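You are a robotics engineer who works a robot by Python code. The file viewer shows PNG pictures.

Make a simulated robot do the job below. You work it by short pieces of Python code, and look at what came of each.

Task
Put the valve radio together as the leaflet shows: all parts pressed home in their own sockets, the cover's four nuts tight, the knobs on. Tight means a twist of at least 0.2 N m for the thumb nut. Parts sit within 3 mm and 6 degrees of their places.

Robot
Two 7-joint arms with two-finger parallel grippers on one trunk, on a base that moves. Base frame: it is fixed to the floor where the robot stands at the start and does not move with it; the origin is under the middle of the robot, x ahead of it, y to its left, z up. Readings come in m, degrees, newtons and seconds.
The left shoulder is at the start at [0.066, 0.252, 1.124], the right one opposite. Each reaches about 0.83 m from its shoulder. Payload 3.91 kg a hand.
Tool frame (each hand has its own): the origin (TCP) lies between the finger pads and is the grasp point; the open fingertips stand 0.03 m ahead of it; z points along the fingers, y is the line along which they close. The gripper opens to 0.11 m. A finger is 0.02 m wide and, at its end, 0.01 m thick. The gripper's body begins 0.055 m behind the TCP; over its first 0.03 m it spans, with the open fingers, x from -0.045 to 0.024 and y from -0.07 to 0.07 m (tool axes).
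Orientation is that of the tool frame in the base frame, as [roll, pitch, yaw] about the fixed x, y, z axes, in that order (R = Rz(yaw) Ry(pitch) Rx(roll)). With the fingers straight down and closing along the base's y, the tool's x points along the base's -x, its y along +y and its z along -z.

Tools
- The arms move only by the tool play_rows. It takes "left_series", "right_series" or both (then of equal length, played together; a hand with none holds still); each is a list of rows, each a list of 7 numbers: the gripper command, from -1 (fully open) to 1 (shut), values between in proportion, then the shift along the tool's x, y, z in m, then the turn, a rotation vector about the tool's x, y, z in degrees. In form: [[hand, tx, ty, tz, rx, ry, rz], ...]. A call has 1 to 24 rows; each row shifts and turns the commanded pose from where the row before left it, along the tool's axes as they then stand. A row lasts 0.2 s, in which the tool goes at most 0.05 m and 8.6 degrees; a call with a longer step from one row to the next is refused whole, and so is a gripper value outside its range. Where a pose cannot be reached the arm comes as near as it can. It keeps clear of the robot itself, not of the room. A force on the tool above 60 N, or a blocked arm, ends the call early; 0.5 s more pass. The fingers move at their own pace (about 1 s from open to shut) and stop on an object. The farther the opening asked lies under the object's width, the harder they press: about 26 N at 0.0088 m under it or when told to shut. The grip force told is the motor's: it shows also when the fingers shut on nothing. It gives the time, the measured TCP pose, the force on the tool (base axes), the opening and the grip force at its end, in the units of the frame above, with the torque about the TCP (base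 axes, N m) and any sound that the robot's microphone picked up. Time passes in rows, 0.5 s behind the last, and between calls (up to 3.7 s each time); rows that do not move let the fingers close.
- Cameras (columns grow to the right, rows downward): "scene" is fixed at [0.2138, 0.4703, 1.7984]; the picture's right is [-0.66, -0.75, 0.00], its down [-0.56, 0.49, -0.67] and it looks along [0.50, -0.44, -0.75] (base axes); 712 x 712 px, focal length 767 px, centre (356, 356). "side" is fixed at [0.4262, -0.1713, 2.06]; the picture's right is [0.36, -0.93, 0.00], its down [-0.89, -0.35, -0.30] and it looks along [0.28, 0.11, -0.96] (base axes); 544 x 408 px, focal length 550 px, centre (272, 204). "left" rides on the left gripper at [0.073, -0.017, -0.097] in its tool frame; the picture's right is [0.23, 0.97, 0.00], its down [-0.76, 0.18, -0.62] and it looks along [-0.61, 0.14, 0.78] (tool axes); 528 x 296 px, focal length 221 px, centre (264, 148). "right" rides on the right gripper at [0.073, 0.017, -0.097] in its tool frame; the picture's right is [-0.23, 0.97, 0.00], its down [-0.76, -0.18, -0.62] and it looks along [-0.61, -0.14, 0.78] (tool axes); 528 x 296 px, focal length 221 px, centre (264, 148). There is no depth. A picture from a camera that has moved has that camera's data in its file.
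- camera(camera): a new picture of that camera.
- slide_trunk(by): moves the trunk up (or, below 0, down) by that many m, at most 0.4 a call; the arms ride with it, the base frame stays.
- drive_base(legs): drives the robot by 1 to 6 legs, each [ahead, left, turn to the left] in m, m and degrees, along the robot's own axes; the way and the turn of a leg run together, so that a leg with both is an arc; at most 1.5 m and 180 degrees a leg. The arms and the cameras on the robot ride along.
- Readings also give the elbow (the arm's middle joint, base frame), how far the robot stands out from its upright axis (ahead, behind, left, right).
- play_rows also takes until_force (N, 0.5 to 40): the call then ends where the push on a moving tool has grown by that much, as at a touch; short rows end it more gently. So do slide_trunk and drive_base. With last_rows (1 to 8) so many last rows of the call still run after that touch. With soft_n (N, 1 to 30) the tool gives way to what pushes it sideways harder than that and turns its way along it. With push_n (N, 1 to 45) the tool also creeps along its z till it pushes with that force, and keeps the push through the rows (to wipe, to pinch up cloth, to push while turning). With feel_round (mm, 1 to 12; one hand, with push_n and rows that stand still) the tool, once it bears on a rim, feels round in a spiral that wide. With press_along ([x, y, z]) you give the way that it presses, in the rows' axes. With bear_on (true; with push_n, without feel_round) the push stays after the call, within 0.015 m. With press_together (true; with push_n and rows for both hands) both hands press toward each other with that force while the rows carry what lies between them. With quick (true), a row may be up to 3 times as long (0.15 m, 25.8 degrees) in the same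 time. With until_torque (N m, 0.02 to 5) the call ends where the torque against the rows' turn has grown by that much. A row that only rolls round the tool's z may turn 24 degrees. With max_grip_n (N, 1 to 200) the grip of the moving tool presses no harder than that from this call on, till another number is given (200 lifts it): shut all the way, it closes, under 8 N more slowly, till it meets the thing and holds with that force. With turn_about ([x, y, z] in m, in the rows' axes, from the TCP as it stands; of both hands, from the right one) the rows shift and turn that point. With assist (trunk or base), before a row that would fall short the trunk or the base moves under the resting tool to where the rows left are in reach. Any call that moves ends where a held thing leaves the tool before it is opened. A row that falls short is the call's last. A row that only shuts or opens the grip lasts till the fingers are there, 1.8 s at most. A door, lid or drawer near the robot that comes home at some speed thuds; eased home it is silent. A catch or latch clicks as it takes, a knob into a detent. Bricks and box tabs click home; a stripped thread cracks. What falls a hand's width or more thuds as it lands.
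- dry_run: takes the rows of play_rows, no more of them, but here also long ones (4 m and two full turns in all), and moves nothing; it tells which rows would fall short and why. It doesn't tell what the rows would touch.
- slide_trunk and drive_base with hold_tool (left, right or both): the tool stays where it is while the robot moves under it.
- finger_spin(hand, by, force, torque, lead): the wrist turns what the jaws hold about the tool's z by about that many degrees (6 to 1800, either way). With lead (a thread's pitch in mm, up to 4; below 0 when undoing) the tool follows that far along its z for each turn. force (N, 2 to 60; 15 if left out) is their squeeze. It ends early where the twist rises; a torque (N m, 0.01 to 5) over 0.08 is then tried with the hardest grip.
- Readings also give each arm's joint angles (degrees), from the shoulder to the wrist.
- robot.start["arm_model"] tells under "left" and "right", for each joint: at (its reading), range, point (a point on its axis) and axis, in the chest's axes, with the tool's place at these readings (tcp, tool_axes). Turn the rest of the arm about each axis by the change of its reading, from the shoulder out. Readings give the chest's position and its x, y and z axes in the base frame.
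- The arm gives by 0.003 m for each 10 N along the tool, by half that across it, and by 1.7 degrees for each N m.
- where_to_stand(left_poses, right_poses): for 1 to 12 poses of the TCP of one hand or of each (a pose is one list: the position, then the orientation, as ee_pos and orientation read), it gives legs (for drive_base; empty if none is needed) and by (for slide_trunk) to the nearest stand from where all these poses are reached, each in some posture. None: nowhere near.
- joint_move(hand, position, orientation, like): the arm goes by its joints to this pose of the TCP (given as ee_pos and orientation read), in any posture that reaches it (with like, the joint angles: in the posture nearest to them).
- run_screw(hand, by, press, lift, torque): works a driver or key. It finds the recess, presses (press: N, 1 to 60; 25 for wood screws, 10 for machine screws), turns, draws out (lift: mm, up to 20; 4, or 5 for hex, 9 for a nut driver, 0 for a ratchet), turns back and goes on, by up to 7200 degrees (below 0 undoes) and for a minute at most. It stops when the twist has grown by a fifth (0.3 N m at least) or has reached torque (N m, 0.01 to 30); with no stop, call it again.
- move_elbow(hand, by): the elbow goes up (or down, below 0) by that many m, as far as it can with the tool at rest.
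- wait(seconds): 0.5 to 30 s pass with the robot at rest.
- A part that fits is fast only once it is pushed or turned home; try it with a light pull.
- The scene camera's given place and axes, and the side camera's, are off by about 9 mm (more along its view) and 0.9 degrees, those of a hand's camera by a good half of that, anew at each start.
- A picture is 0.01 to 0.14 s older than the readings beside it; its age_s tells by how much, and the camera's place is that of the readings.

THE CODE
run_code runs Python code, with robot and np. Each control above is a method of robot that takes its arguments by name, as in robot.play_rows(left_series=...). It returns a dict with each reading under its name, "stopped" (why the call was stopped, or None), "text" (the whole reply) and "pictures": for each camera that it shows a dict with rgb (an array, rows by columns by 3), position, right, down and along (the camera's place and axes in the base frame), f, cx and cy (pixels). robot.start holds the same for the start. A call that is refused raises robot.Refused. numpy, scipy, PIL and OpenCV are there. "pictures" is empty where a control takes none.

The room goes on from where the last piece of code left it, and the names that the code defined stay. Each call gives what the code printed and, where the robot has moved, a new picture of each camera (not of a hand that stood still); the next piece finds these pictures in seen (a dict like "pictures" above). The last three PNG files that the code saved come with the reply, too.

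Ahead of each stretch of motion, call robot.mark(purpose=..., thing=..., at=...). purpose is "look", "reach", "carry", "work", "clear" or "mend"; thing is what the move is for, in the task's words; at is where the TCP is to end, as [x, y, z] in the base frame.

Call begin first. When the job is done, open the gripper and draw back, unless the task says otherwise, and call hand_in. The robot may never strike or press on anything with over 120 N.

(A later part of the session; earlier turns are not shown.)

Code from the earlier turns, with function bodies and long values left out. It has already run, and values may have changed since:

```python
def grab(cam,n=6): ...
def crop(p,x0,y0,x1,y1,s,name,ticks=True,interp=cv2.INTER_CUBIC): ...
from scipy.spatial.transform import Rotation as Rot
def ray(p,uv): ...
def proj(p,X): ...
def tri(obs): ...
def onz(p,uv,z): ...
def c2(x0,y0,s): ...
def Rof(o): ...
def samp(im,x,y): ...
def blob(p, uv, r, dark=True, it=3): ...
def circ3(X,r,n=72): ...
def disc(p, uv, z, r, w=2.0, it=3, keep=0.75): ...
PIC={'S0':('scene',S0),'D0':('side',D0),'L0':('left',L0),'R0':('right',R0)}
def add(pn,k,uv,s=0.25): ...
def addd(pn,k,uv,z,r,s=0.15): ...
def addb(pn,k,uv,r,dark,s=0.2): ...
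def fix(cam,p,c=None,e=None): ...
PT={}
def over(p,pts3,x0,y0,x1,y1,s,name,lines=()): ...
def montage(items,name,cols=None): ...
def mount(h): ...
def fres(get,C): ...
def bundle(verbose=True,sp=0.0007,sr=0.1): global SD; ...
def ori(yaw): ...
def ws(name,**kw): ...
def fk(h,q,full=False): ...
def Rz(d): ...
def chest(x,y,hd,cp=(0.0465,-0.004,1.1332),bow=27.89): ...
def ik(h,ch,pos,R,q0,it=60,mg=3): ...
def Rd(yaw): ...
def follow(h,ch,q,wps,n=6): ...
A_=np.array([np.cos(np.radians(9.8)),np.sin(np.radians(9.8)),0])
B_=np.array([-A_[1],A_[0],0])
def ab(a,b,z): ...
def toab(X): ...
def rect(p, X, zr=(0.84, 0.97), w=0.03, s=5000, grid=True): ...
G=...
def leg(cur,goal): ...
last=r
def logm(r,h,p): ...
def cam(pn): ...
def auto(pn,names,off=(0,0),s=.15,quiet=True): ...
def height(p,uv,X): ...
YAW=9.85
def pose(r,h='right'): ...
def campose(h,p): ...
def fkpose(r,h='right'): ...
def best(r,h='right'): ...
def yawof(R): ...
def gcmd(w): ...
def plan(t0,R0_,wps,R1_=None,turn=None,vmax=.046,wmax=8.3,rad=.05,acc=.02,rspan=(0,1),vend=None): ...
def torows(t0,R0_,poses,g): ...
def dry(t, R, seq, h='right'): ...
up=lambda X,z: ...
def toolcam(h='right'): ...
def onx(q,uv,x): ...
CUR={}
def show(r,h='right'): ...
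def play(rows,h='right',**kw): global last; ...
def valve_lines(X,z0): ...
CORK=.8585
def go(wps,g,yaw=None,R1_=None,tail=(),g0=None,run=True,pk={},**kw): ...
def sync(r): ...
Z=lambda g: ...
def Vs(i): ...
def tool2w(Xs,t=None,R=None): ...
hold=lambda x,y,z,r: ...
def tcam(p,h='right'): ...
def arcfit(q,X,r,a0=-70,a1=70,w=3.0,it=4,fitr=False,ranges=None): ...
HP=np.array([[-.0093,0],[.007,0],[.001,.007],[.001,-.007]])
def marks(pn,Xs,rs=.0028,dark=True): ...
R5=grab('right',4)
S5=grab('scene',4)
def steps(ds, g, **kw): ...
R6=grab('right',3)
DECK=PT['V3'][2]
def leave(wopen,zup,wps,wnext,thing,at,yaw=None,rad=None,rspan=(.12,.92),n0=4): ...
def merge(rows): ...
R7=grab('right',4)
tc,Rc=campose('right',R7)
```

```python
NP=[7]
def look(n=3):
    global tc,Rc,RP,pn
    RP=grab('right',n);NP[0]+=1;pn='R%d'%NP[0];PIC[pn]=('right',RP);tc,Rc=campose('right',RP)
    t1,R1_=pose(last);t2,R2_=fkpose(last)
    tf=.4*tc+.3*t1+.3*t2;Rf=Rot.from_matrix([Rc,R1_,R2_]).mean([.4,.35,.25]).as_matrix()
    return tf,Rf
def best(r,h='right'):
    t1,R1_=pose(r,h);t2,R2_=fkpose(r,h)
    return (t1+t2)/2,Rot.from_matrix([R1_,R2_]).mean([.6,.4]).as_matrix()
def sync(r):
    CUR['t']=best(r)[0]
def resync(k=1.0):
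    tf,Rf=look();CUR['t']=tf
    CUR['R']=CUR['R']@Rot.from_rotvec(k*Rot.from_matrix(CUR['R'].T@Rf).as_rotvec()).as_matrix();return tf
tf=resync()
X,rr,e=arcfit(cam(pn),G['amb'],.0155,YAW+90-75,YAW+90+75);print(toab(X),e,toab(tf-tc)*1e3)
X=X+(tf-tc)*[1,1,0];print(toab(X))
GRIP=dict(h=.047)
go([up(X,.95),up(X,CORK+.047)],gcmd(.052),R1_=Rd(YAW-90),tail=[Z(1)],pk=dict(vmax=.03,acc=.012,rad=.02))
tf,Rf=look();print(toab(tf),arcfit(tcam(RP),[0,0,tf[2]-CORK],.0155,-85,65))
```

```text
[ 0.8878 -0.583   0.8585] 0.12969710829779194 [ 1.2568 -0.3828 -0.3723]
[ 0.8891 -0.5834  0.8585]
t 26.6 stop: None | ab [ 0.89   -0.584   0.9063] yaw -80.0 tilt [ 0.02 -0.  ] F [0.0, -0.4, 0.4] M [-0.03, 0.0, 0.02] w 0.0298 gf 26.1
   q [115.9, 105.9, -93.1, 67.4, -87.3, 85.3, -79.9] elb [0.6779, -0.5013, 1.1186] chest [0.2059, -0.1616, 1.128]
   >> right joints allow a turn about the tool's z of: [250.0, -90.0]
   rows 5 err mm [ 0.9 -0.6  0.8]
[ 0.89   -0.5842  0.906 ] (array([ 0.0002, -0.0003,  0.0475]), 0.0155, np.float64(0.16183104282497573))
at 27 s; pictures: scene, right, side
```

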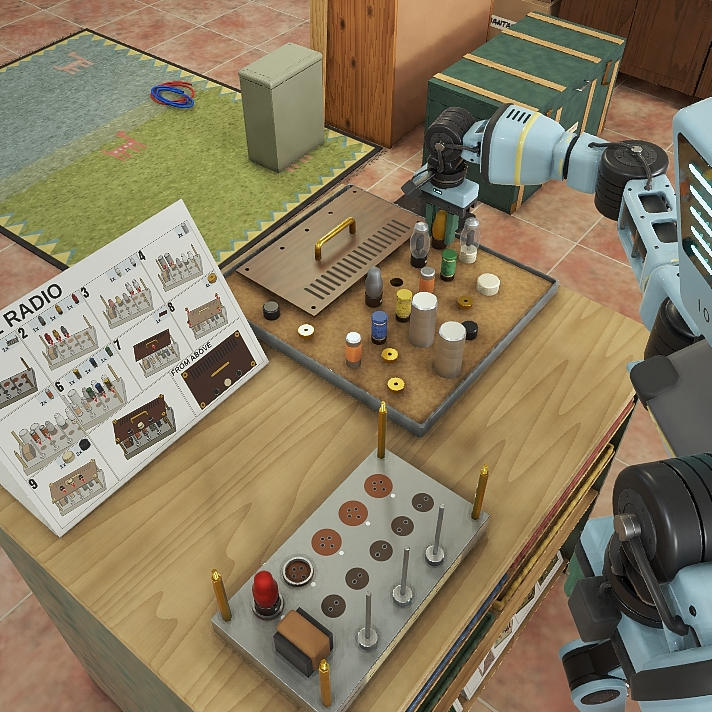

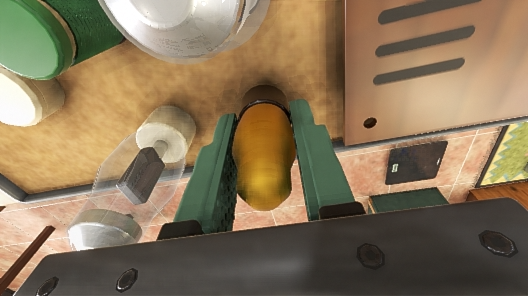

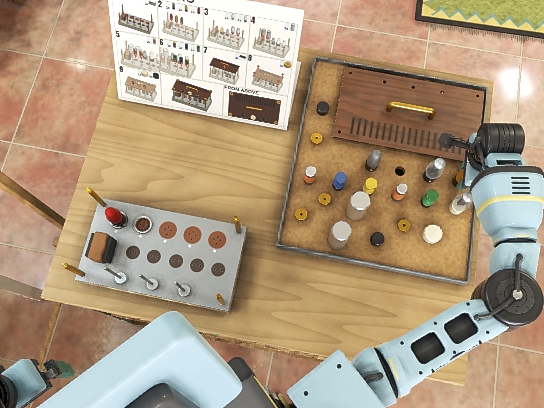

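```python
INH=arcfit(tcam(RP),[0,0,tf[2]-CORK],.0155,-85,65)[0]
Sx=fix('scene',grab('scene',4));Dx=fix('side',grab('side',4))
def box(x,y,z):
    c=lambda i,j,k:tf+Rf@np.array([x[i],y[j],z[k]])
    return [[c(0,0,k),c(1,0,k),c(1,1,k),c(0,1,k),c(0,0,k)] for k in(0,1)]+[[c(i,j,0),c(i,j,1)] for i in(0,1) for j in(0,1)]
P3={'cam':tf+Rf@np.array([.073,.017,-.097]),'z-.07':tf+Rf@np.array([.098,.028,-.073])}
over(Sx,P3,390,130,500,240,9,'a.png',box((-.045,.024),(-.07,.07),(-.055,-.085)))
over(Dx,P3,425,110,525,200,10,'b.png',box((-.045,.024),(-.07,.07),(-.055,-.085)))
over(fix('scene',S5),{'cam':campose('right',R5)[0]+campose('right',R5)[1]@np.array([.073,.017,-.097])},160,510,270,620,9,'c.png')
```

```text
at 27 s; pictures: a.png, b.png, c.png
```

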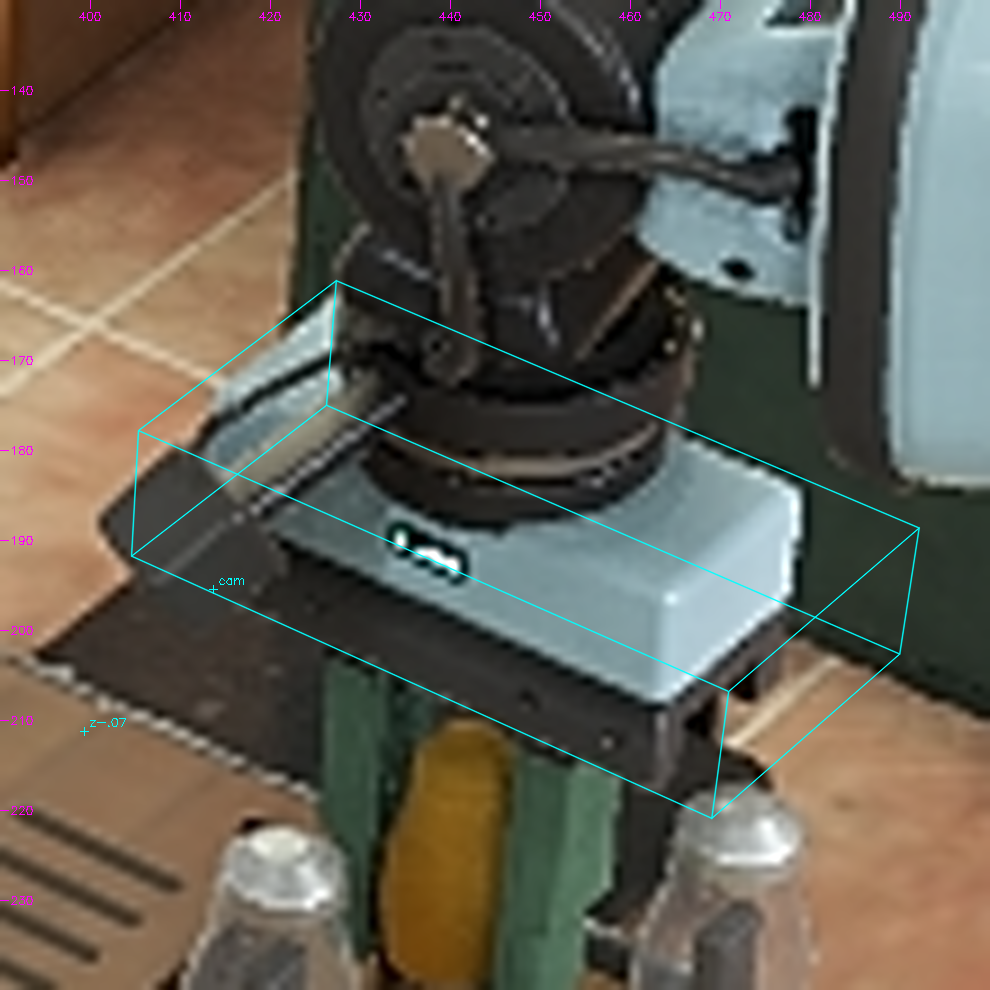

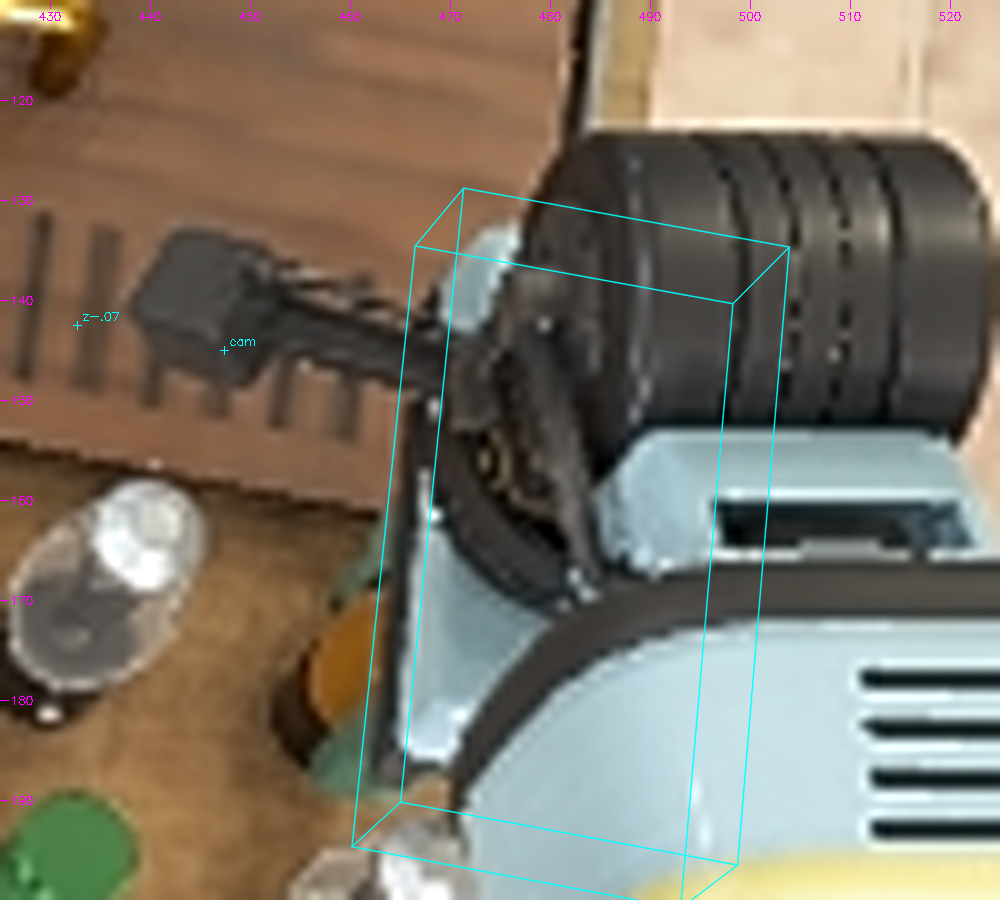

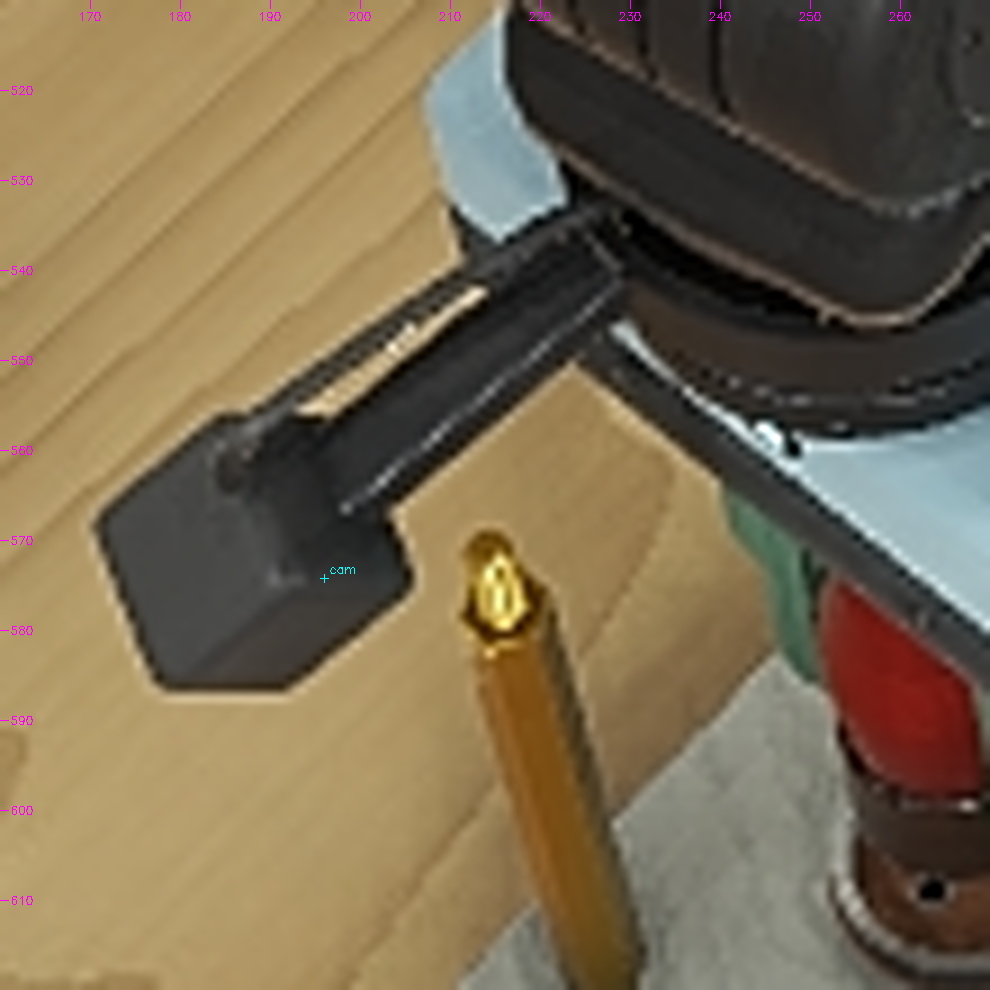

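```python
def carry(name,sockX,zc,via,hov=.024,yaw=None,rad=None,rspan=(.15,.85)):
    t=CUR['t'].copy();Rg=CUR['R'] if yaw is None else Rd(yaw)
    goal=sockX-Rg@INH
    robot.mark(purpose='carry',thing=name,at=[float(x) for x in goal])
    wps=[up(t,zc)]+[up(v,zc) for v in via]+[up(goal,zc),goal+[0,0,hov]]
    pk=dict(rad=rad or [.04]+[.08]*len(via)+[.04],acc=.016,rspan=rspan)
    rows=go(wps,1,yaw=yaw,run=False,pk=pk);d=robot.dry_run(right_series=merge(rows))['text']
    if not d.startswith('every'): print(d);return None
    return go(wps,1,yaw=yaw,pk=pk)
def offset(sockX,r,dots=(),holes=(),arc=(-85,65),win=(190,40,340,150)):
    global INH
    tf,Rf=look();X,_,e=arcfit(tcam(RP),INH,r,*arc,w=2);print('in hand',X*1e3,round(e,2));INH=X
    es=[]
    if len(dots): es+=list(marks(pn,dots,.0045,False))
    if len(holes): es+=list(marks(pn,holes,.0022,True))
    print('marks',[np.round(toab(x)[:2]*1e3,1) for x in es])
    d=sockX+np.median(es,0)-tool2w(INH);print('offset mm',toab(d)*1e3,'fused-cam',toab(tf-tc)*1e3)
    over(cam(pn),list(dots)+list(holes),*win,7,'a.png',[tool2w(circ3(INH,r))])
    return d
def dpos(i): return Vs(i)+(PT['d3']-PT['V3'])
hole=lambda i,j:Vs(i)+HP[j][0]*A_+HP[j][1]*B_
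carry('amber valve',Vs(2),1.05,[ab(.735,-.08,0)])
d=offset(Vs(2),.0155,[dpos(2)],[hole(2,2)])
```

```text
t 31.6 stop: None | ab [0.6397 0.0956 0.952 ] yaw -80.0 tilt [-0.02 -0.02] F [0.0, 0.4, 0.1] M [0.01, 0.01, -0.02] w 0.0299 gf 25.9
   q [118.2, 29.6, -86.7, 84.0, -90.3, 93.4, 13.2] elb [0.705, -0.0914, 1.1246] chest [0.2057, -0.1634, 1.1317]
   >> right joints allow a turn about the tool's z of: [160.0, -180.0]
   rows 23 err mm [-0.5 -1.9  2.5]
in hand [ 0.7914 -0.1075 47.4662] 0.4
marks [array([-2.1, -0.5]), array([-2.1, -0.5])]
offset mm [  0.5905  -0.0405 -26.1211] fused-cam [ 1.4738 -0.4802  0.2513]
at 32 s; pictures: scene, right, side, a.png
```

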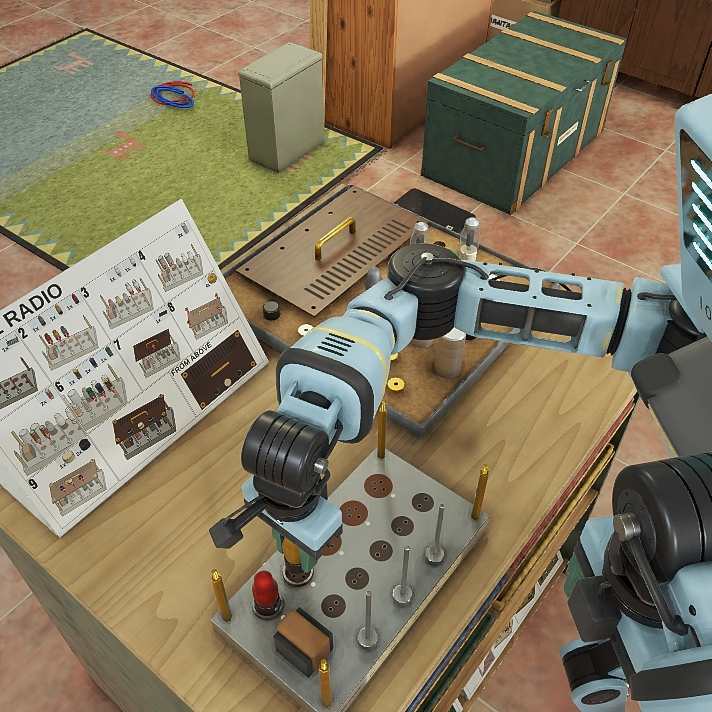

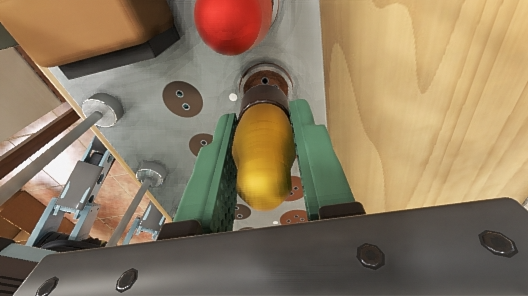

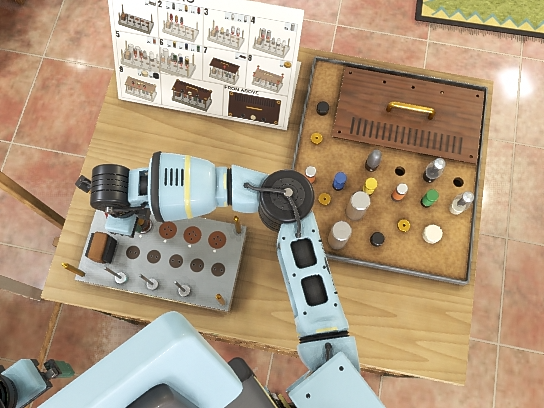

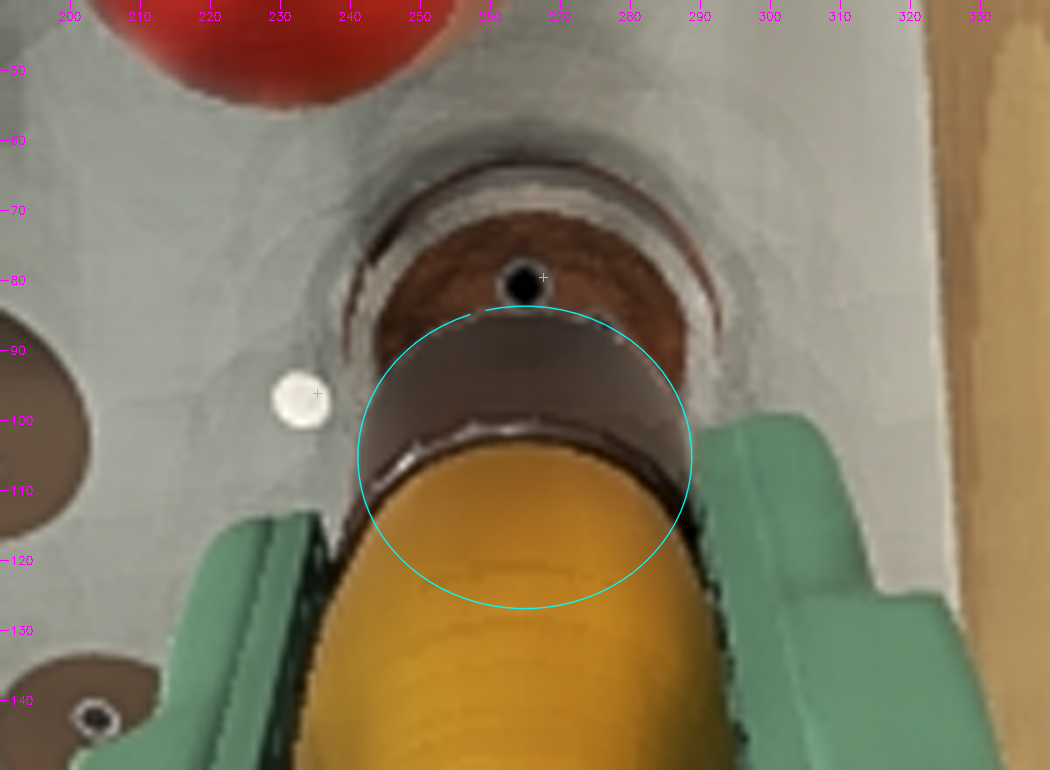

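```python
def insert(name,d,zseat,F=20,okgap=.0085,uf=6,step=.0035):
    robot.mark(purpose='work',thing=name,at=[float(x) for x in CUR['t']+d])
    n=int(np.ceil((-d[2]+.002)/step));dz=(d[2]-.002)/n
    steps([[d[0]*.6,d[1]*.6,dz],[d[0]*.4,d[1]*.4,dz]]+[[0,0,dz]]*(n-2),1,until_force=uf)
    gap=best(last)[0][2]-INH[2]-zseat;print('gap mm %.1f'%(gap*1e3))
    if gap>okgap: return False
    return press(zseat,F)
def press(zseat,F=20,n=5):
    r=play([Z(1)]*n,push_n=F);sync(r)
    gap=best(last)[0][2]-INH[2]-zseat;print('gap mm %.1f'%(gap*1e3))
    return 'snap' in r['text']
ok=insert('amber valve',d+ab(0,.0003,0),DECK);print(ok)
```

```text
t 33.8 stop: stopped in row 9 (right hand): the force on the tool changed by as much as was asked; the commanded pose now lies on the row's line, as far along as the tool got | ab [0.6401 0.0961 0.9315] yaw -80.0 tilt [ 0.2  -0.15] F [-2.0, -1.8, -0.3] M [-0.12, 0.15, -0.02] w 0.0299 gf 25.8
   q [116.3, 29.6, -87.3, 83.6, -91.5, 91.8, 12.7] elb [0.7043, -0.0909, 1.1156] chest [0.2054, -0.1636, 1.1316]
   >> right joints allow a turn about the tool's z of: [160.0, -180.0]
   >> stopped in row 9 (right hand): the force on the tool changed by as much as was asked; the commanded pose now lies on the row's line, as far along as the tool got
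gap mm 6.0
t 35.1 stop: None | ab [0.6405 0.0956 0.927 ] yaw -80.1 tilt [0.02 0.16] F [-1.5, -3.0, 18.0] M [-0.24, 0.07, 0.02] w 0.0299 gf 26.3
   q [115.7, 29.7, -87.4, 83.6, -92.1, 91.1, 12.6] elb [0.7074, -0.0931, 1.1134] chest [0.2043, -0.1643, 1.1316]
   >> right joints allow a turn about the tool's z of: [160.0, -180.0]
   >> heard: snap
gap mm 1.5
True
at 35 s; pictures: scene, right, side
```

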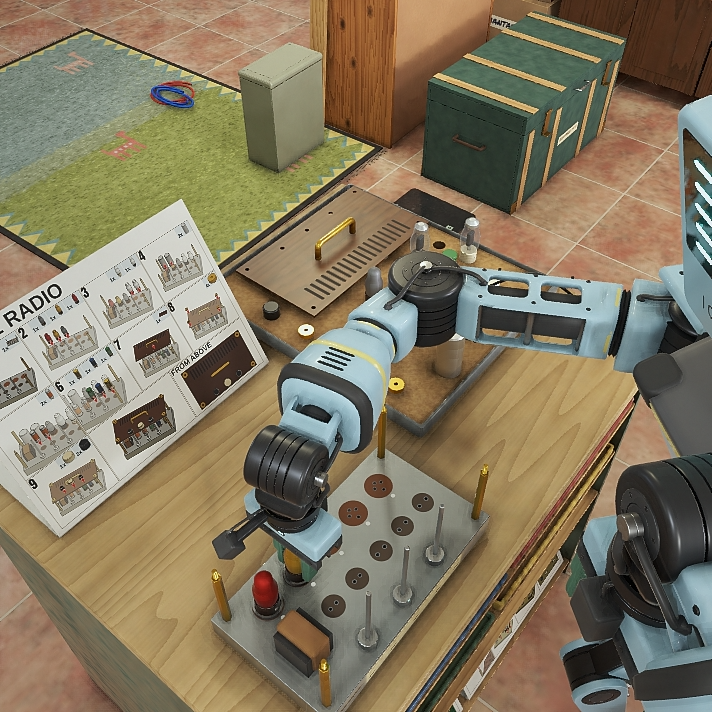

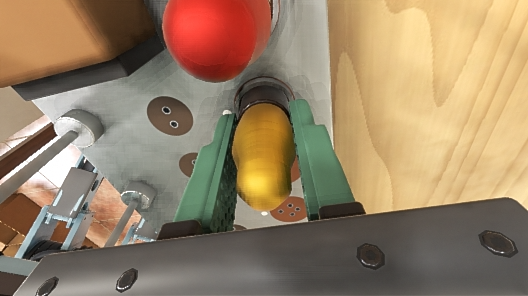

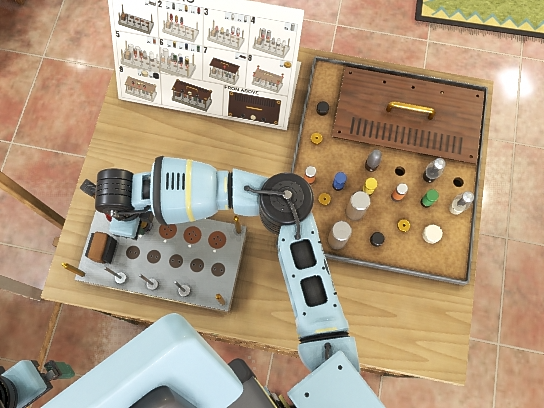

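```python
tf,Rf=look();print(toab(tf),toab(tc));montage([(R6,215,50,315,130,7),(RP,215,50,315,130,7)],'a.png')
CUR['t']=tf-[0,0,.005]
G['grey']=ab(.8886,-.3797,CORK)
leave(.041,1.045,[up(G['grey']+.04*B_-.015*A_,1.035),up(G['grey'],.98)],.052,('amber valve','grey valve'),up(G['grey'],CORK+.047),yaw=YAW-90)
def pick(X0,r,h,w,yaw,zfit=None,fit=True,arc=75,rh=None):
    global INH,tf,Rf
    tf=resync(.5);zfit=CORK if zfit is None else zfit
    if fit:
        X,rr,e=arcfit(cam(pn),up(X0,zfit),r,yaw+180-arc,yaw+180+arc);dev=X-up(X0,zfit)
        over(cam(pn),[],190,10,340,150,6,'b.png',[circ3(X,r)])
        X=X+(tf-tc)*[1,1,0];print('part at',toab(X),'dev',toab(dev)*1e3,round(e,2))
        if np.linalg.norm(dev)>.004 or e>.5: print('doubt');return False
    else: X=X0
    go([up(X,CUR['t'][2]-.6*(CUR['t'][2]-CORK-h)),up(X,CORK+h)],gcmd(w),R1_=Rd(yaw),tail=[Z(1)],pk=dict(vmax=.03,acc=.012,rad=.02))
    tf,Rf=look();INH,_,e=arcfit(tcam(RP),[0,0,tf[2]-CORK],r,-85,65);print('in hand',INH*1e3,round(e,2))
    return True
pick(G['grey'],.0155,.047,.052,YAW-90)
```

```text
[0.6403 0.0959 0.9262] [0.6399 0.0964 0.9251]
t 36.5 stop: None | ab [0.6406 0.0959 0.9265] yaw -80.0 tilt [ 0.07 -0.09] F [0.1, 0.4, -0.5] M [-0.01, -0.01, 0.04] w 0.0409 gf 0.1
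   q [115.8, 29.7, -87.4, 83.8, -92.1, 91.3, 12.9] elb [0.7056, -0.0901, 1.111] chest [0.2052, -0.163, 1.1305]
   >> right joints allow a turn about the tool's z of: [160.0, -180.0]
t 40.3 stop: None | ab [ 0.8904 -0.38    0.973 ] yaw -79.8 tilt [-0.16  0.04] F [0.0, -0.1, 0.1] M [0.01, 0.0, 0.0] w 0.052 gf 0.0
   q [116.1, 92.4, -80.7, 83.9, -90.8, 97.2, -49.9] elb [0.7216, -0.4384, 1.1267] chest [0.2053, -0.163, 1.1302]
   >> right joints allow a turn about the tool's z of: [220.0, -120.0]
   rows 17 err mm [ 1.8 -0.3 -7. ]
part at [ 0.8889 -0.3805  0.8585] dev [ 0.5547 -0.633   0.    ] 0.12
t 42.0 stop: None | ab [ 0.887  -0.3801  0.9051] yaw -80.4 tilt [0.03 0.18] F [3.3, -0.8, 1.2] M [-0.05, -0.14, 0.04] w 0.03 gf 25.7
   q [108.9, 93.2, -85.8, 85.1, -88.9, 85.0, -48.9] elb [0.7226, -0.4452, 1.1219] chest [0.2055, -0.1629, 1.1302]
   >> right joints allow a turn about the tool's z of: [220.0, -120.0]
   rows 5 err mm [-2.   0.3 -0.4]
in hand [-0.2901  0.1987 46.7139] 0.16
at 42 s; pictures: scene, right, side, a.png, b.png
```

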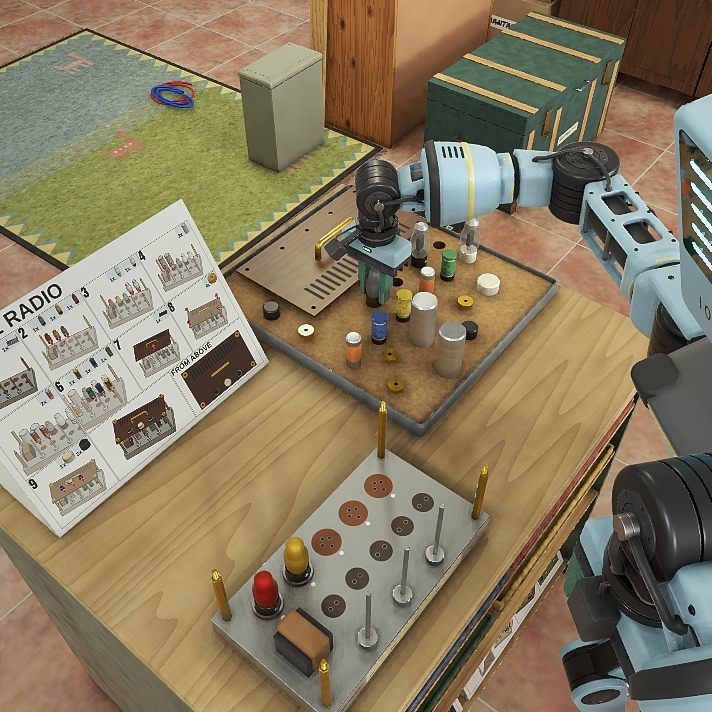

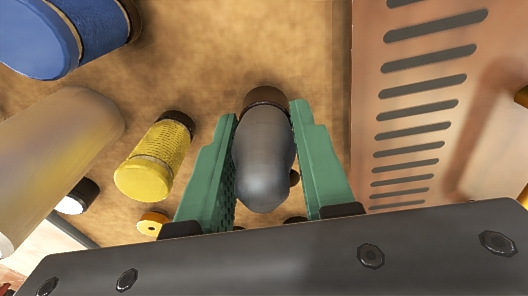

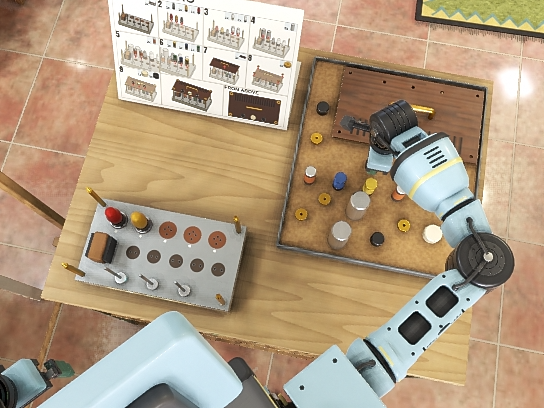

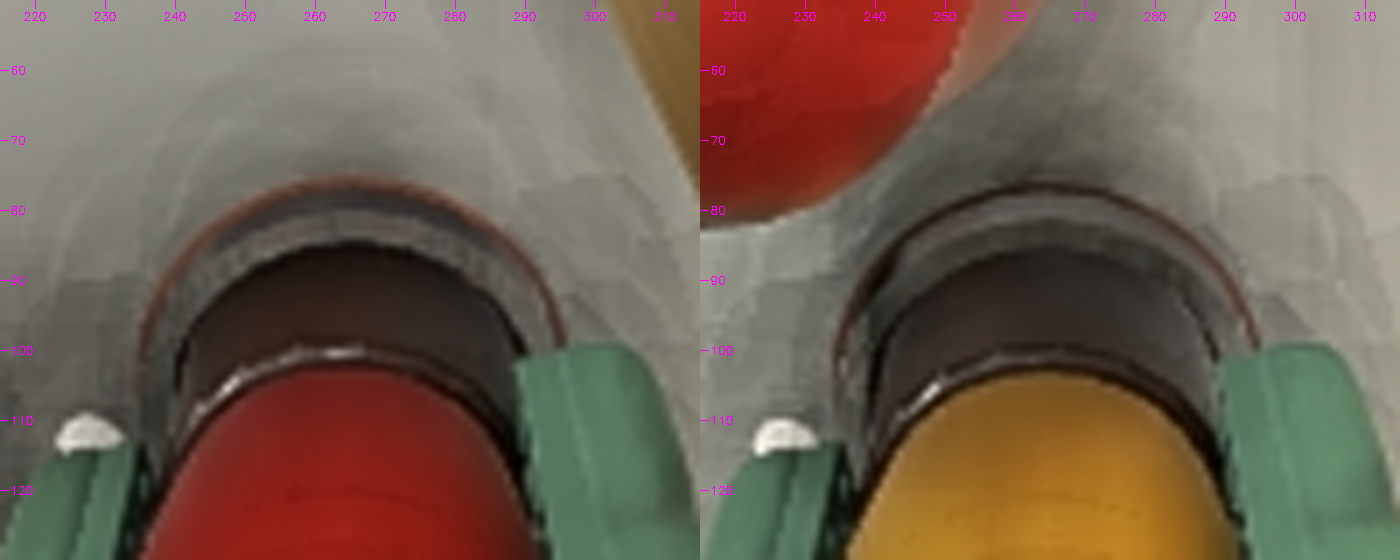

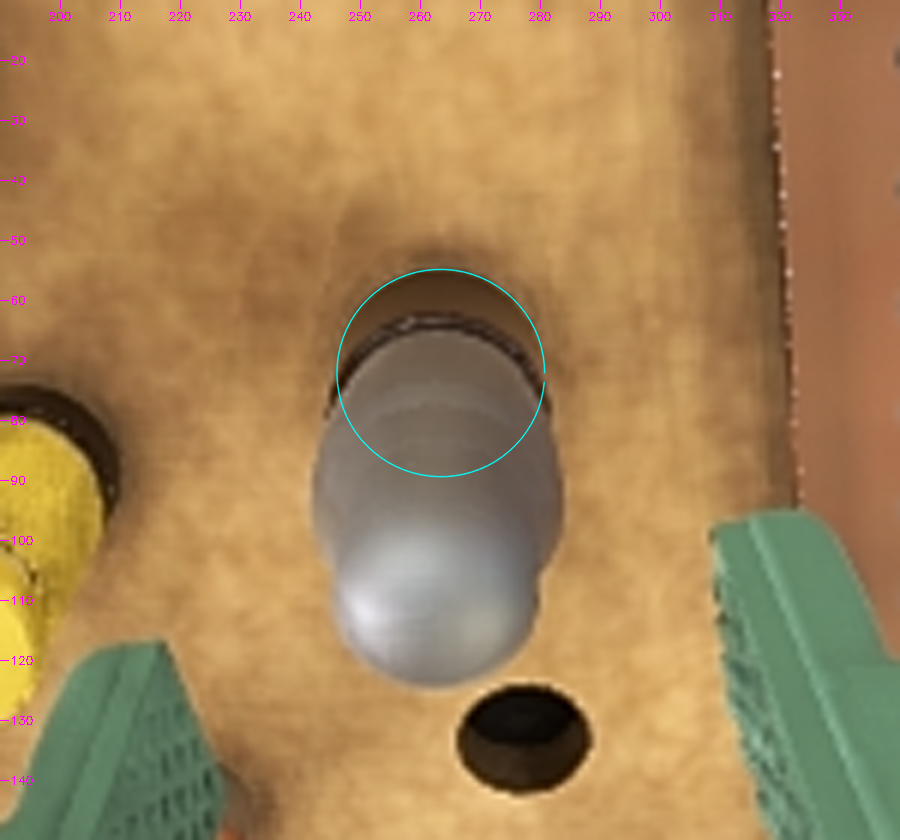

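```python
carry('grey valve',Vs(3),1.045,[ab(.735,-.085,0)])
d=offset(Vs(3),.0155,[dpos(3)],[hole(3,2)])
```

```text
t 45.8 stop: None | ab [0.6422 0.0407 0.9474] yaw -80.4 tilt [0.1  0.17] F [0.6, 0.4, -1.0] M [0.01, 0.0, 0.01] w 0.03 gf 26.1
   q [117.4, 39.5, -85.5, 97.0, -90.2, 93.8, 16.7] elb [0.7374, -0.1373, 1.1165] chest [0.2062, -0.1617, 1.1276]
   >> right joints allow a turn about the tool's z of: [150.0, -180.0]
   rows 17 err mm [ 2.4 -1.4 -1.3]
in hand [-0.2915 -0.2139 46.7139] 0.17
marks [array([-0.7,  0.4]), array([-0.9,  0.7])]
offset mm [ -1.6939   1.109  -22.9382] fused-cam [ 0.6229 -0.3594 -0.1659]
at 46 s; pictures: scene, right, side, a.png
```

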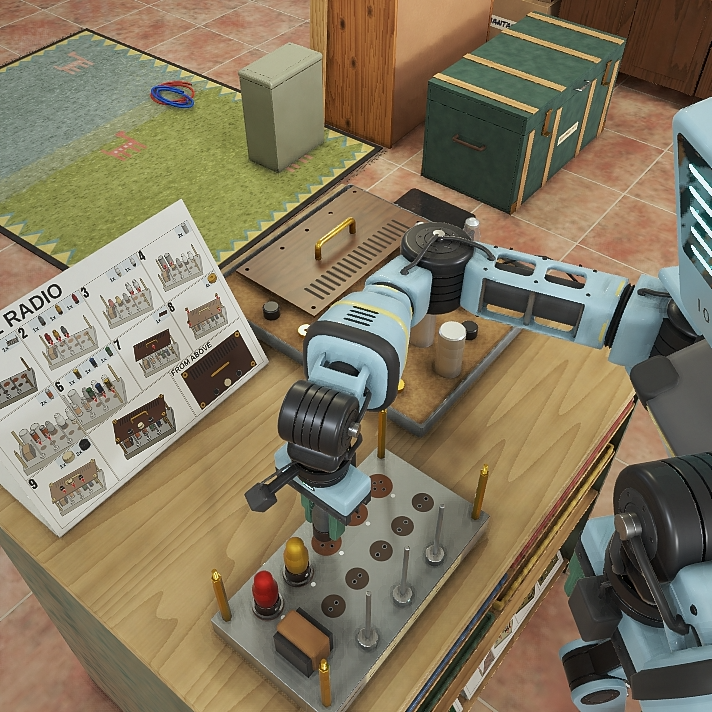

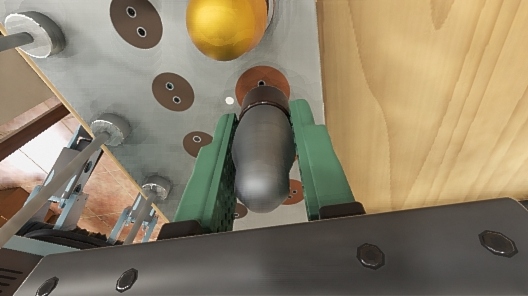

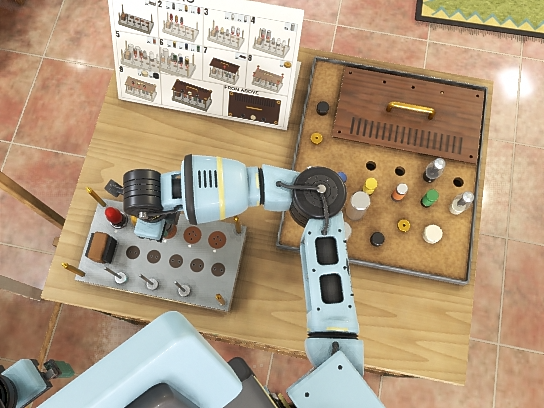

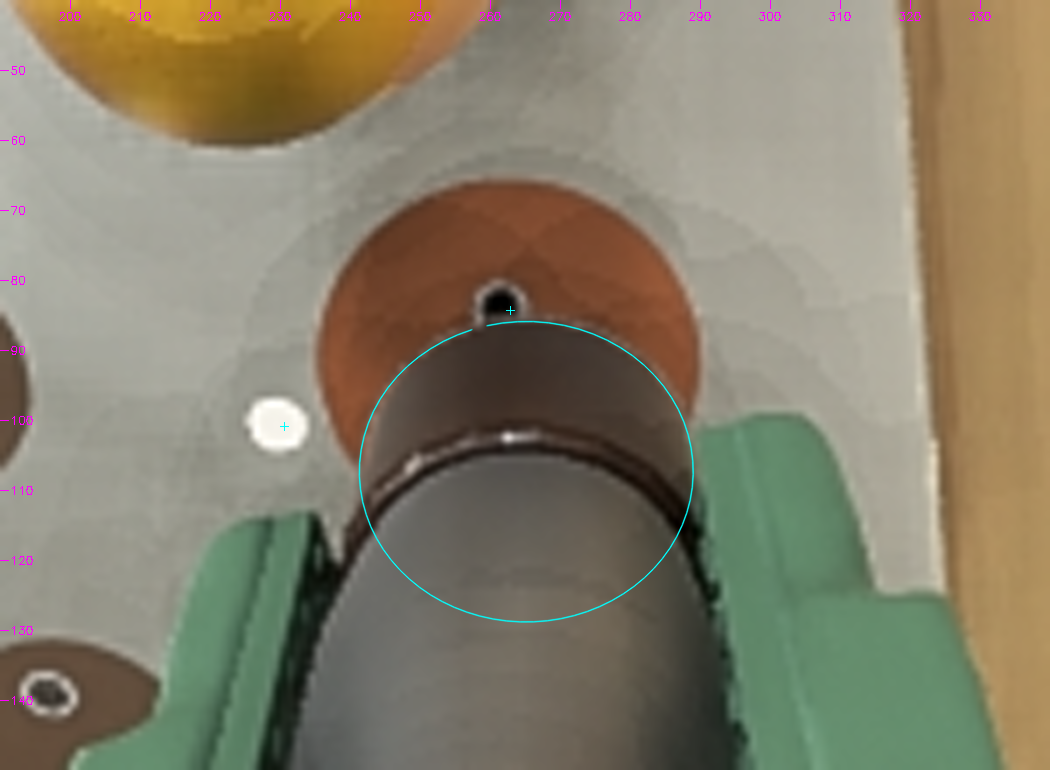

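```python
ok=insert('grey valve',d,DECK);print(ok)
if ok:
    tf,Rf=look();montage([(RP,215,50,315,130,7)],'a.png')
    CUR['t']=tf-[0,0,.009]
    G['clr']=ab(.8886,-.5155,CORK)
    leave(.041,1.045,[up(G['clr']+.04*B_-.015*A_,1.04),up(G['clr'],.995)],.058,('grey valve','clear valve with the black base'),up(G['clr'],CORK+.052),yaw=YAW-90)
    pick(G['clr'],.0155,.052,.058,YAW-90)
```

```text
t 47.5 stop: stopped in row 6 (right hand): the force on the tool changed by as much as was asked; the commanded pose now lies on the row's line, as far along as the tool got | ab [0.6392 0.0438 0.9389] yaw -80.4 tilt [0.14 0.18] F [-0.1, 0.4, 0.2] M [0.02, -0.01, 0.0] w 0.03 gf 26.0
   q [116.5, 38.9, -85.7, 96.6, -90.9, 93.1, 16.9] elb [0.7324, -0.135, 1.1131] chest [0.206, -0.1619, 1.1275]
   >> right joints allow a turn about the tool's z of: [150.0, -180.0]
   >> stopped in row 6 (right hand): the force on the tool changed by as much as was asked; the commanded pose now lies on the row's line, as far along as the tool got
gap mm 14.2
False
at 47 s; pictures: scene, right, side
```

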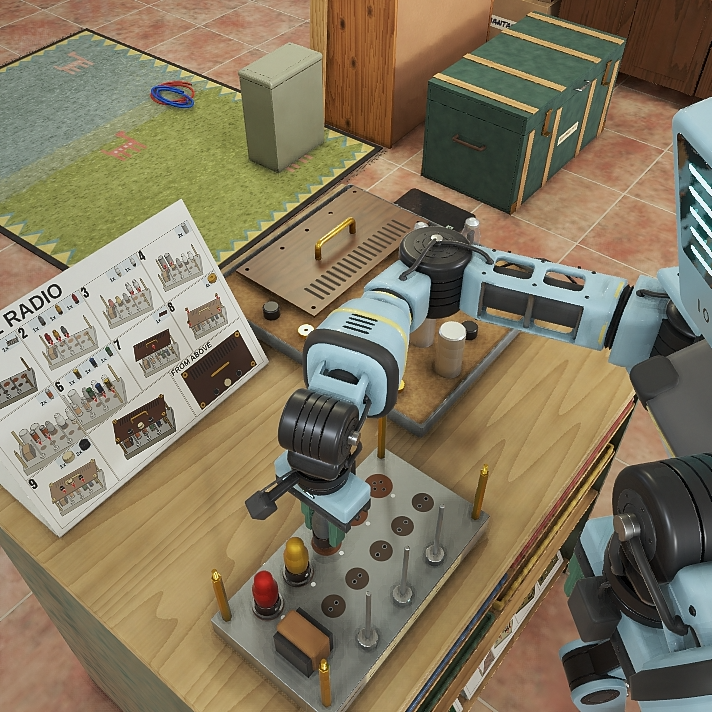

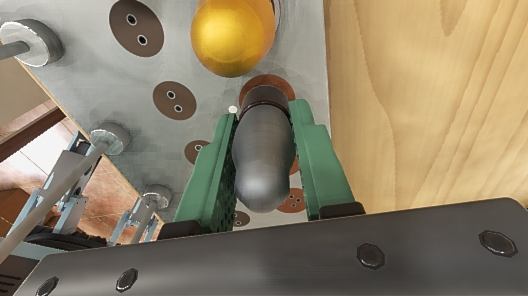

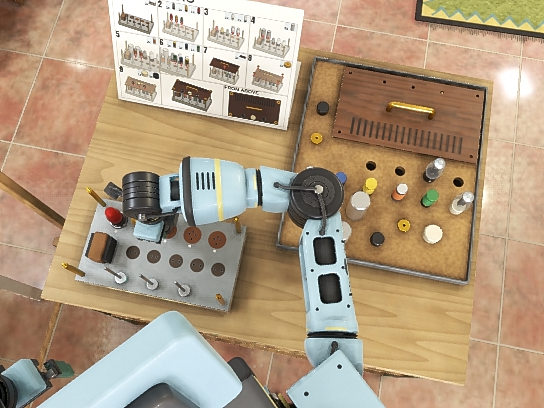

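```python
d=offset(Vs(3),.0155,[],[PT['C2']+.0055*B_,PT['C2']-.0055*B_,PT['C1']+.0055*B_,PT['C1']-.0055*B_])
print(toab(arcfit(cam(pn),Vs(3),.02,YAW+90-65,YAW+90+65)[0]-Vs(3))*1e3)
```

```text
in hand [-0.1367 -0.256  46.7139] 0.23
marks [array([-1.2, -0.1]), array([-1.2, -0. ]), array([-1.1, -0.1]), array([-1.2,  0. ])]
offset mm [  0.5766  -3.1018 -14.6335] fused-cam [ 0.359  -0.5622 -0.2573]
[-0.9158  0.0961  0.    ]
at 47 s; pictures: a.png
```

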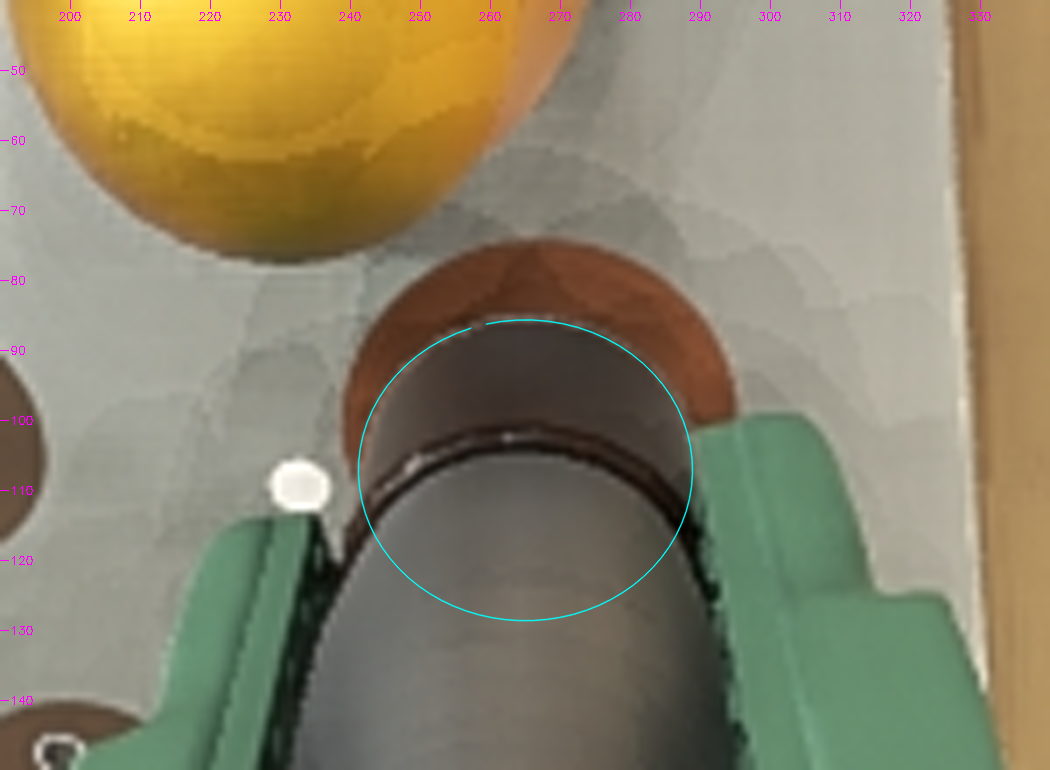

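```python
robot.mark(purpose='mend',thing='grey valve',at=[float(x) for x in CUR['t']+d])
steps([[d[0]*.5,d[1]*.5,.0007],[d[0]*.4,d[1]*.4,0]],1)
CH=lambda k:[PT[k]+s*(.0055 if k<'C3' else .0075)*B_ for s in(1,-1)]
d=offset(Vs(3),.0155,[],CH('C2')+CH('C1'))
```

```text
t 48.3 stop: None | ab [0.6398 0.0418 0.9403] yaw -80.4 tilt [0.19 0.2 ] F [0.0, -0.2, -0.6] M [-0.02, 0.01, 0.0] w 0.03 gf 26.1
   q [116.6, 39.3, -85.6, 97.2, -90.8, 93.2, 17.1] elb [0.7333, -0.1386, 1.1112] chest [0.2061, -0.1618, 1.1276]
   >> right joints allow a turn about the tool's z of: [150.0, -180.0]
in hand [-0.2166 -0.26   46.7139] 0.2
marks [array([-1.7, -1.5]), array([-1.8, -1.3]), array([-1.6, -0.9]), array([-1.7, -1.1])]
offset mm [  0.9792  -0.3902 -15.4082] fused-cam [1.309  0.4178 0.0899]
at 48 s; pictures: scene, side, a.png
```

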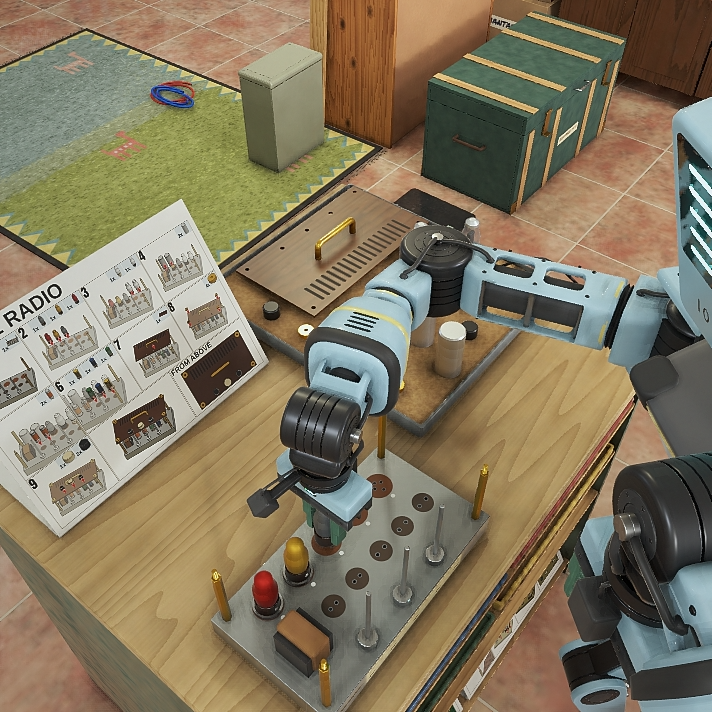

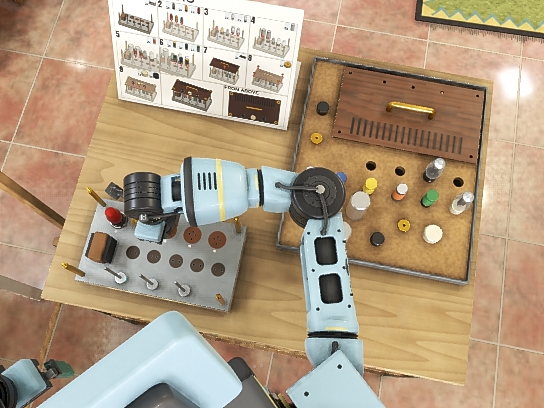

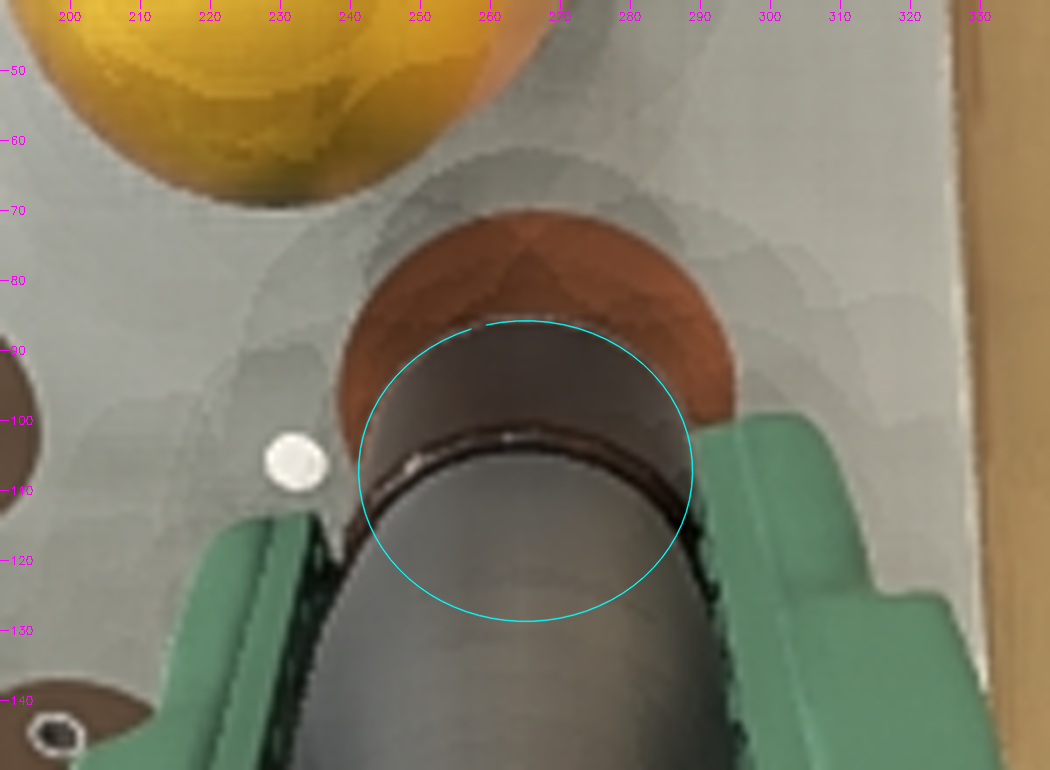

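```python
ok=insert('grey valve',d*[.8,.8,1],DECK,step=.003);print(ok)
```

```text
t 49.9 stop: stopped in row 6 (right hand): the force on the tool changed by as much as was asked; the commanded pose now lies on the row's line, as far along as the tool got | ab [0.6398 0.041  0.9305] yaw -80.5 tilt [0.25 0.01] F [-1.5, -1.1, -0.8] M [-0.09, 0.11, -0.03] w 0.03 gf 26.4
   q [115.6, 39.3, -85.9, 97.0, -91.5, 92.5, 16.8] elb [0.7331, -0.1398, 1.1074] chest [0.2059, -0.162, 1.1275]
   >> right joints allow a turn about the tool's z of: [150.0, -180.0]
   >> stopped in row 6 (right hand): the force on the tool changed by as much as was asked; the commanded pose now lies on the row's line, as far along as the tool got
gap mm 5.8
t 51.1 stop: None | ab [0.6398 0.0408 0.925 ] yaw -80.4 tilt [0.2  0.21] F [0.0, -5.6, 18.1] M [-0.24, 0.12, -0.01] w 0.03 gf 26.0
   q [114.9, 39.3, -86.0, 96.9, -92.2, 91.9, 16.6] elb [0.7325, -0.1387, 1.1055] chest [0.2051, -0.1639, 1.1279]
   >> right joints allow a turn about the tool's z of: [150.0, -180.0]
   >> heard: snap
gap mm 0.3
True
at 51 s; pictures: scene, right, side
```

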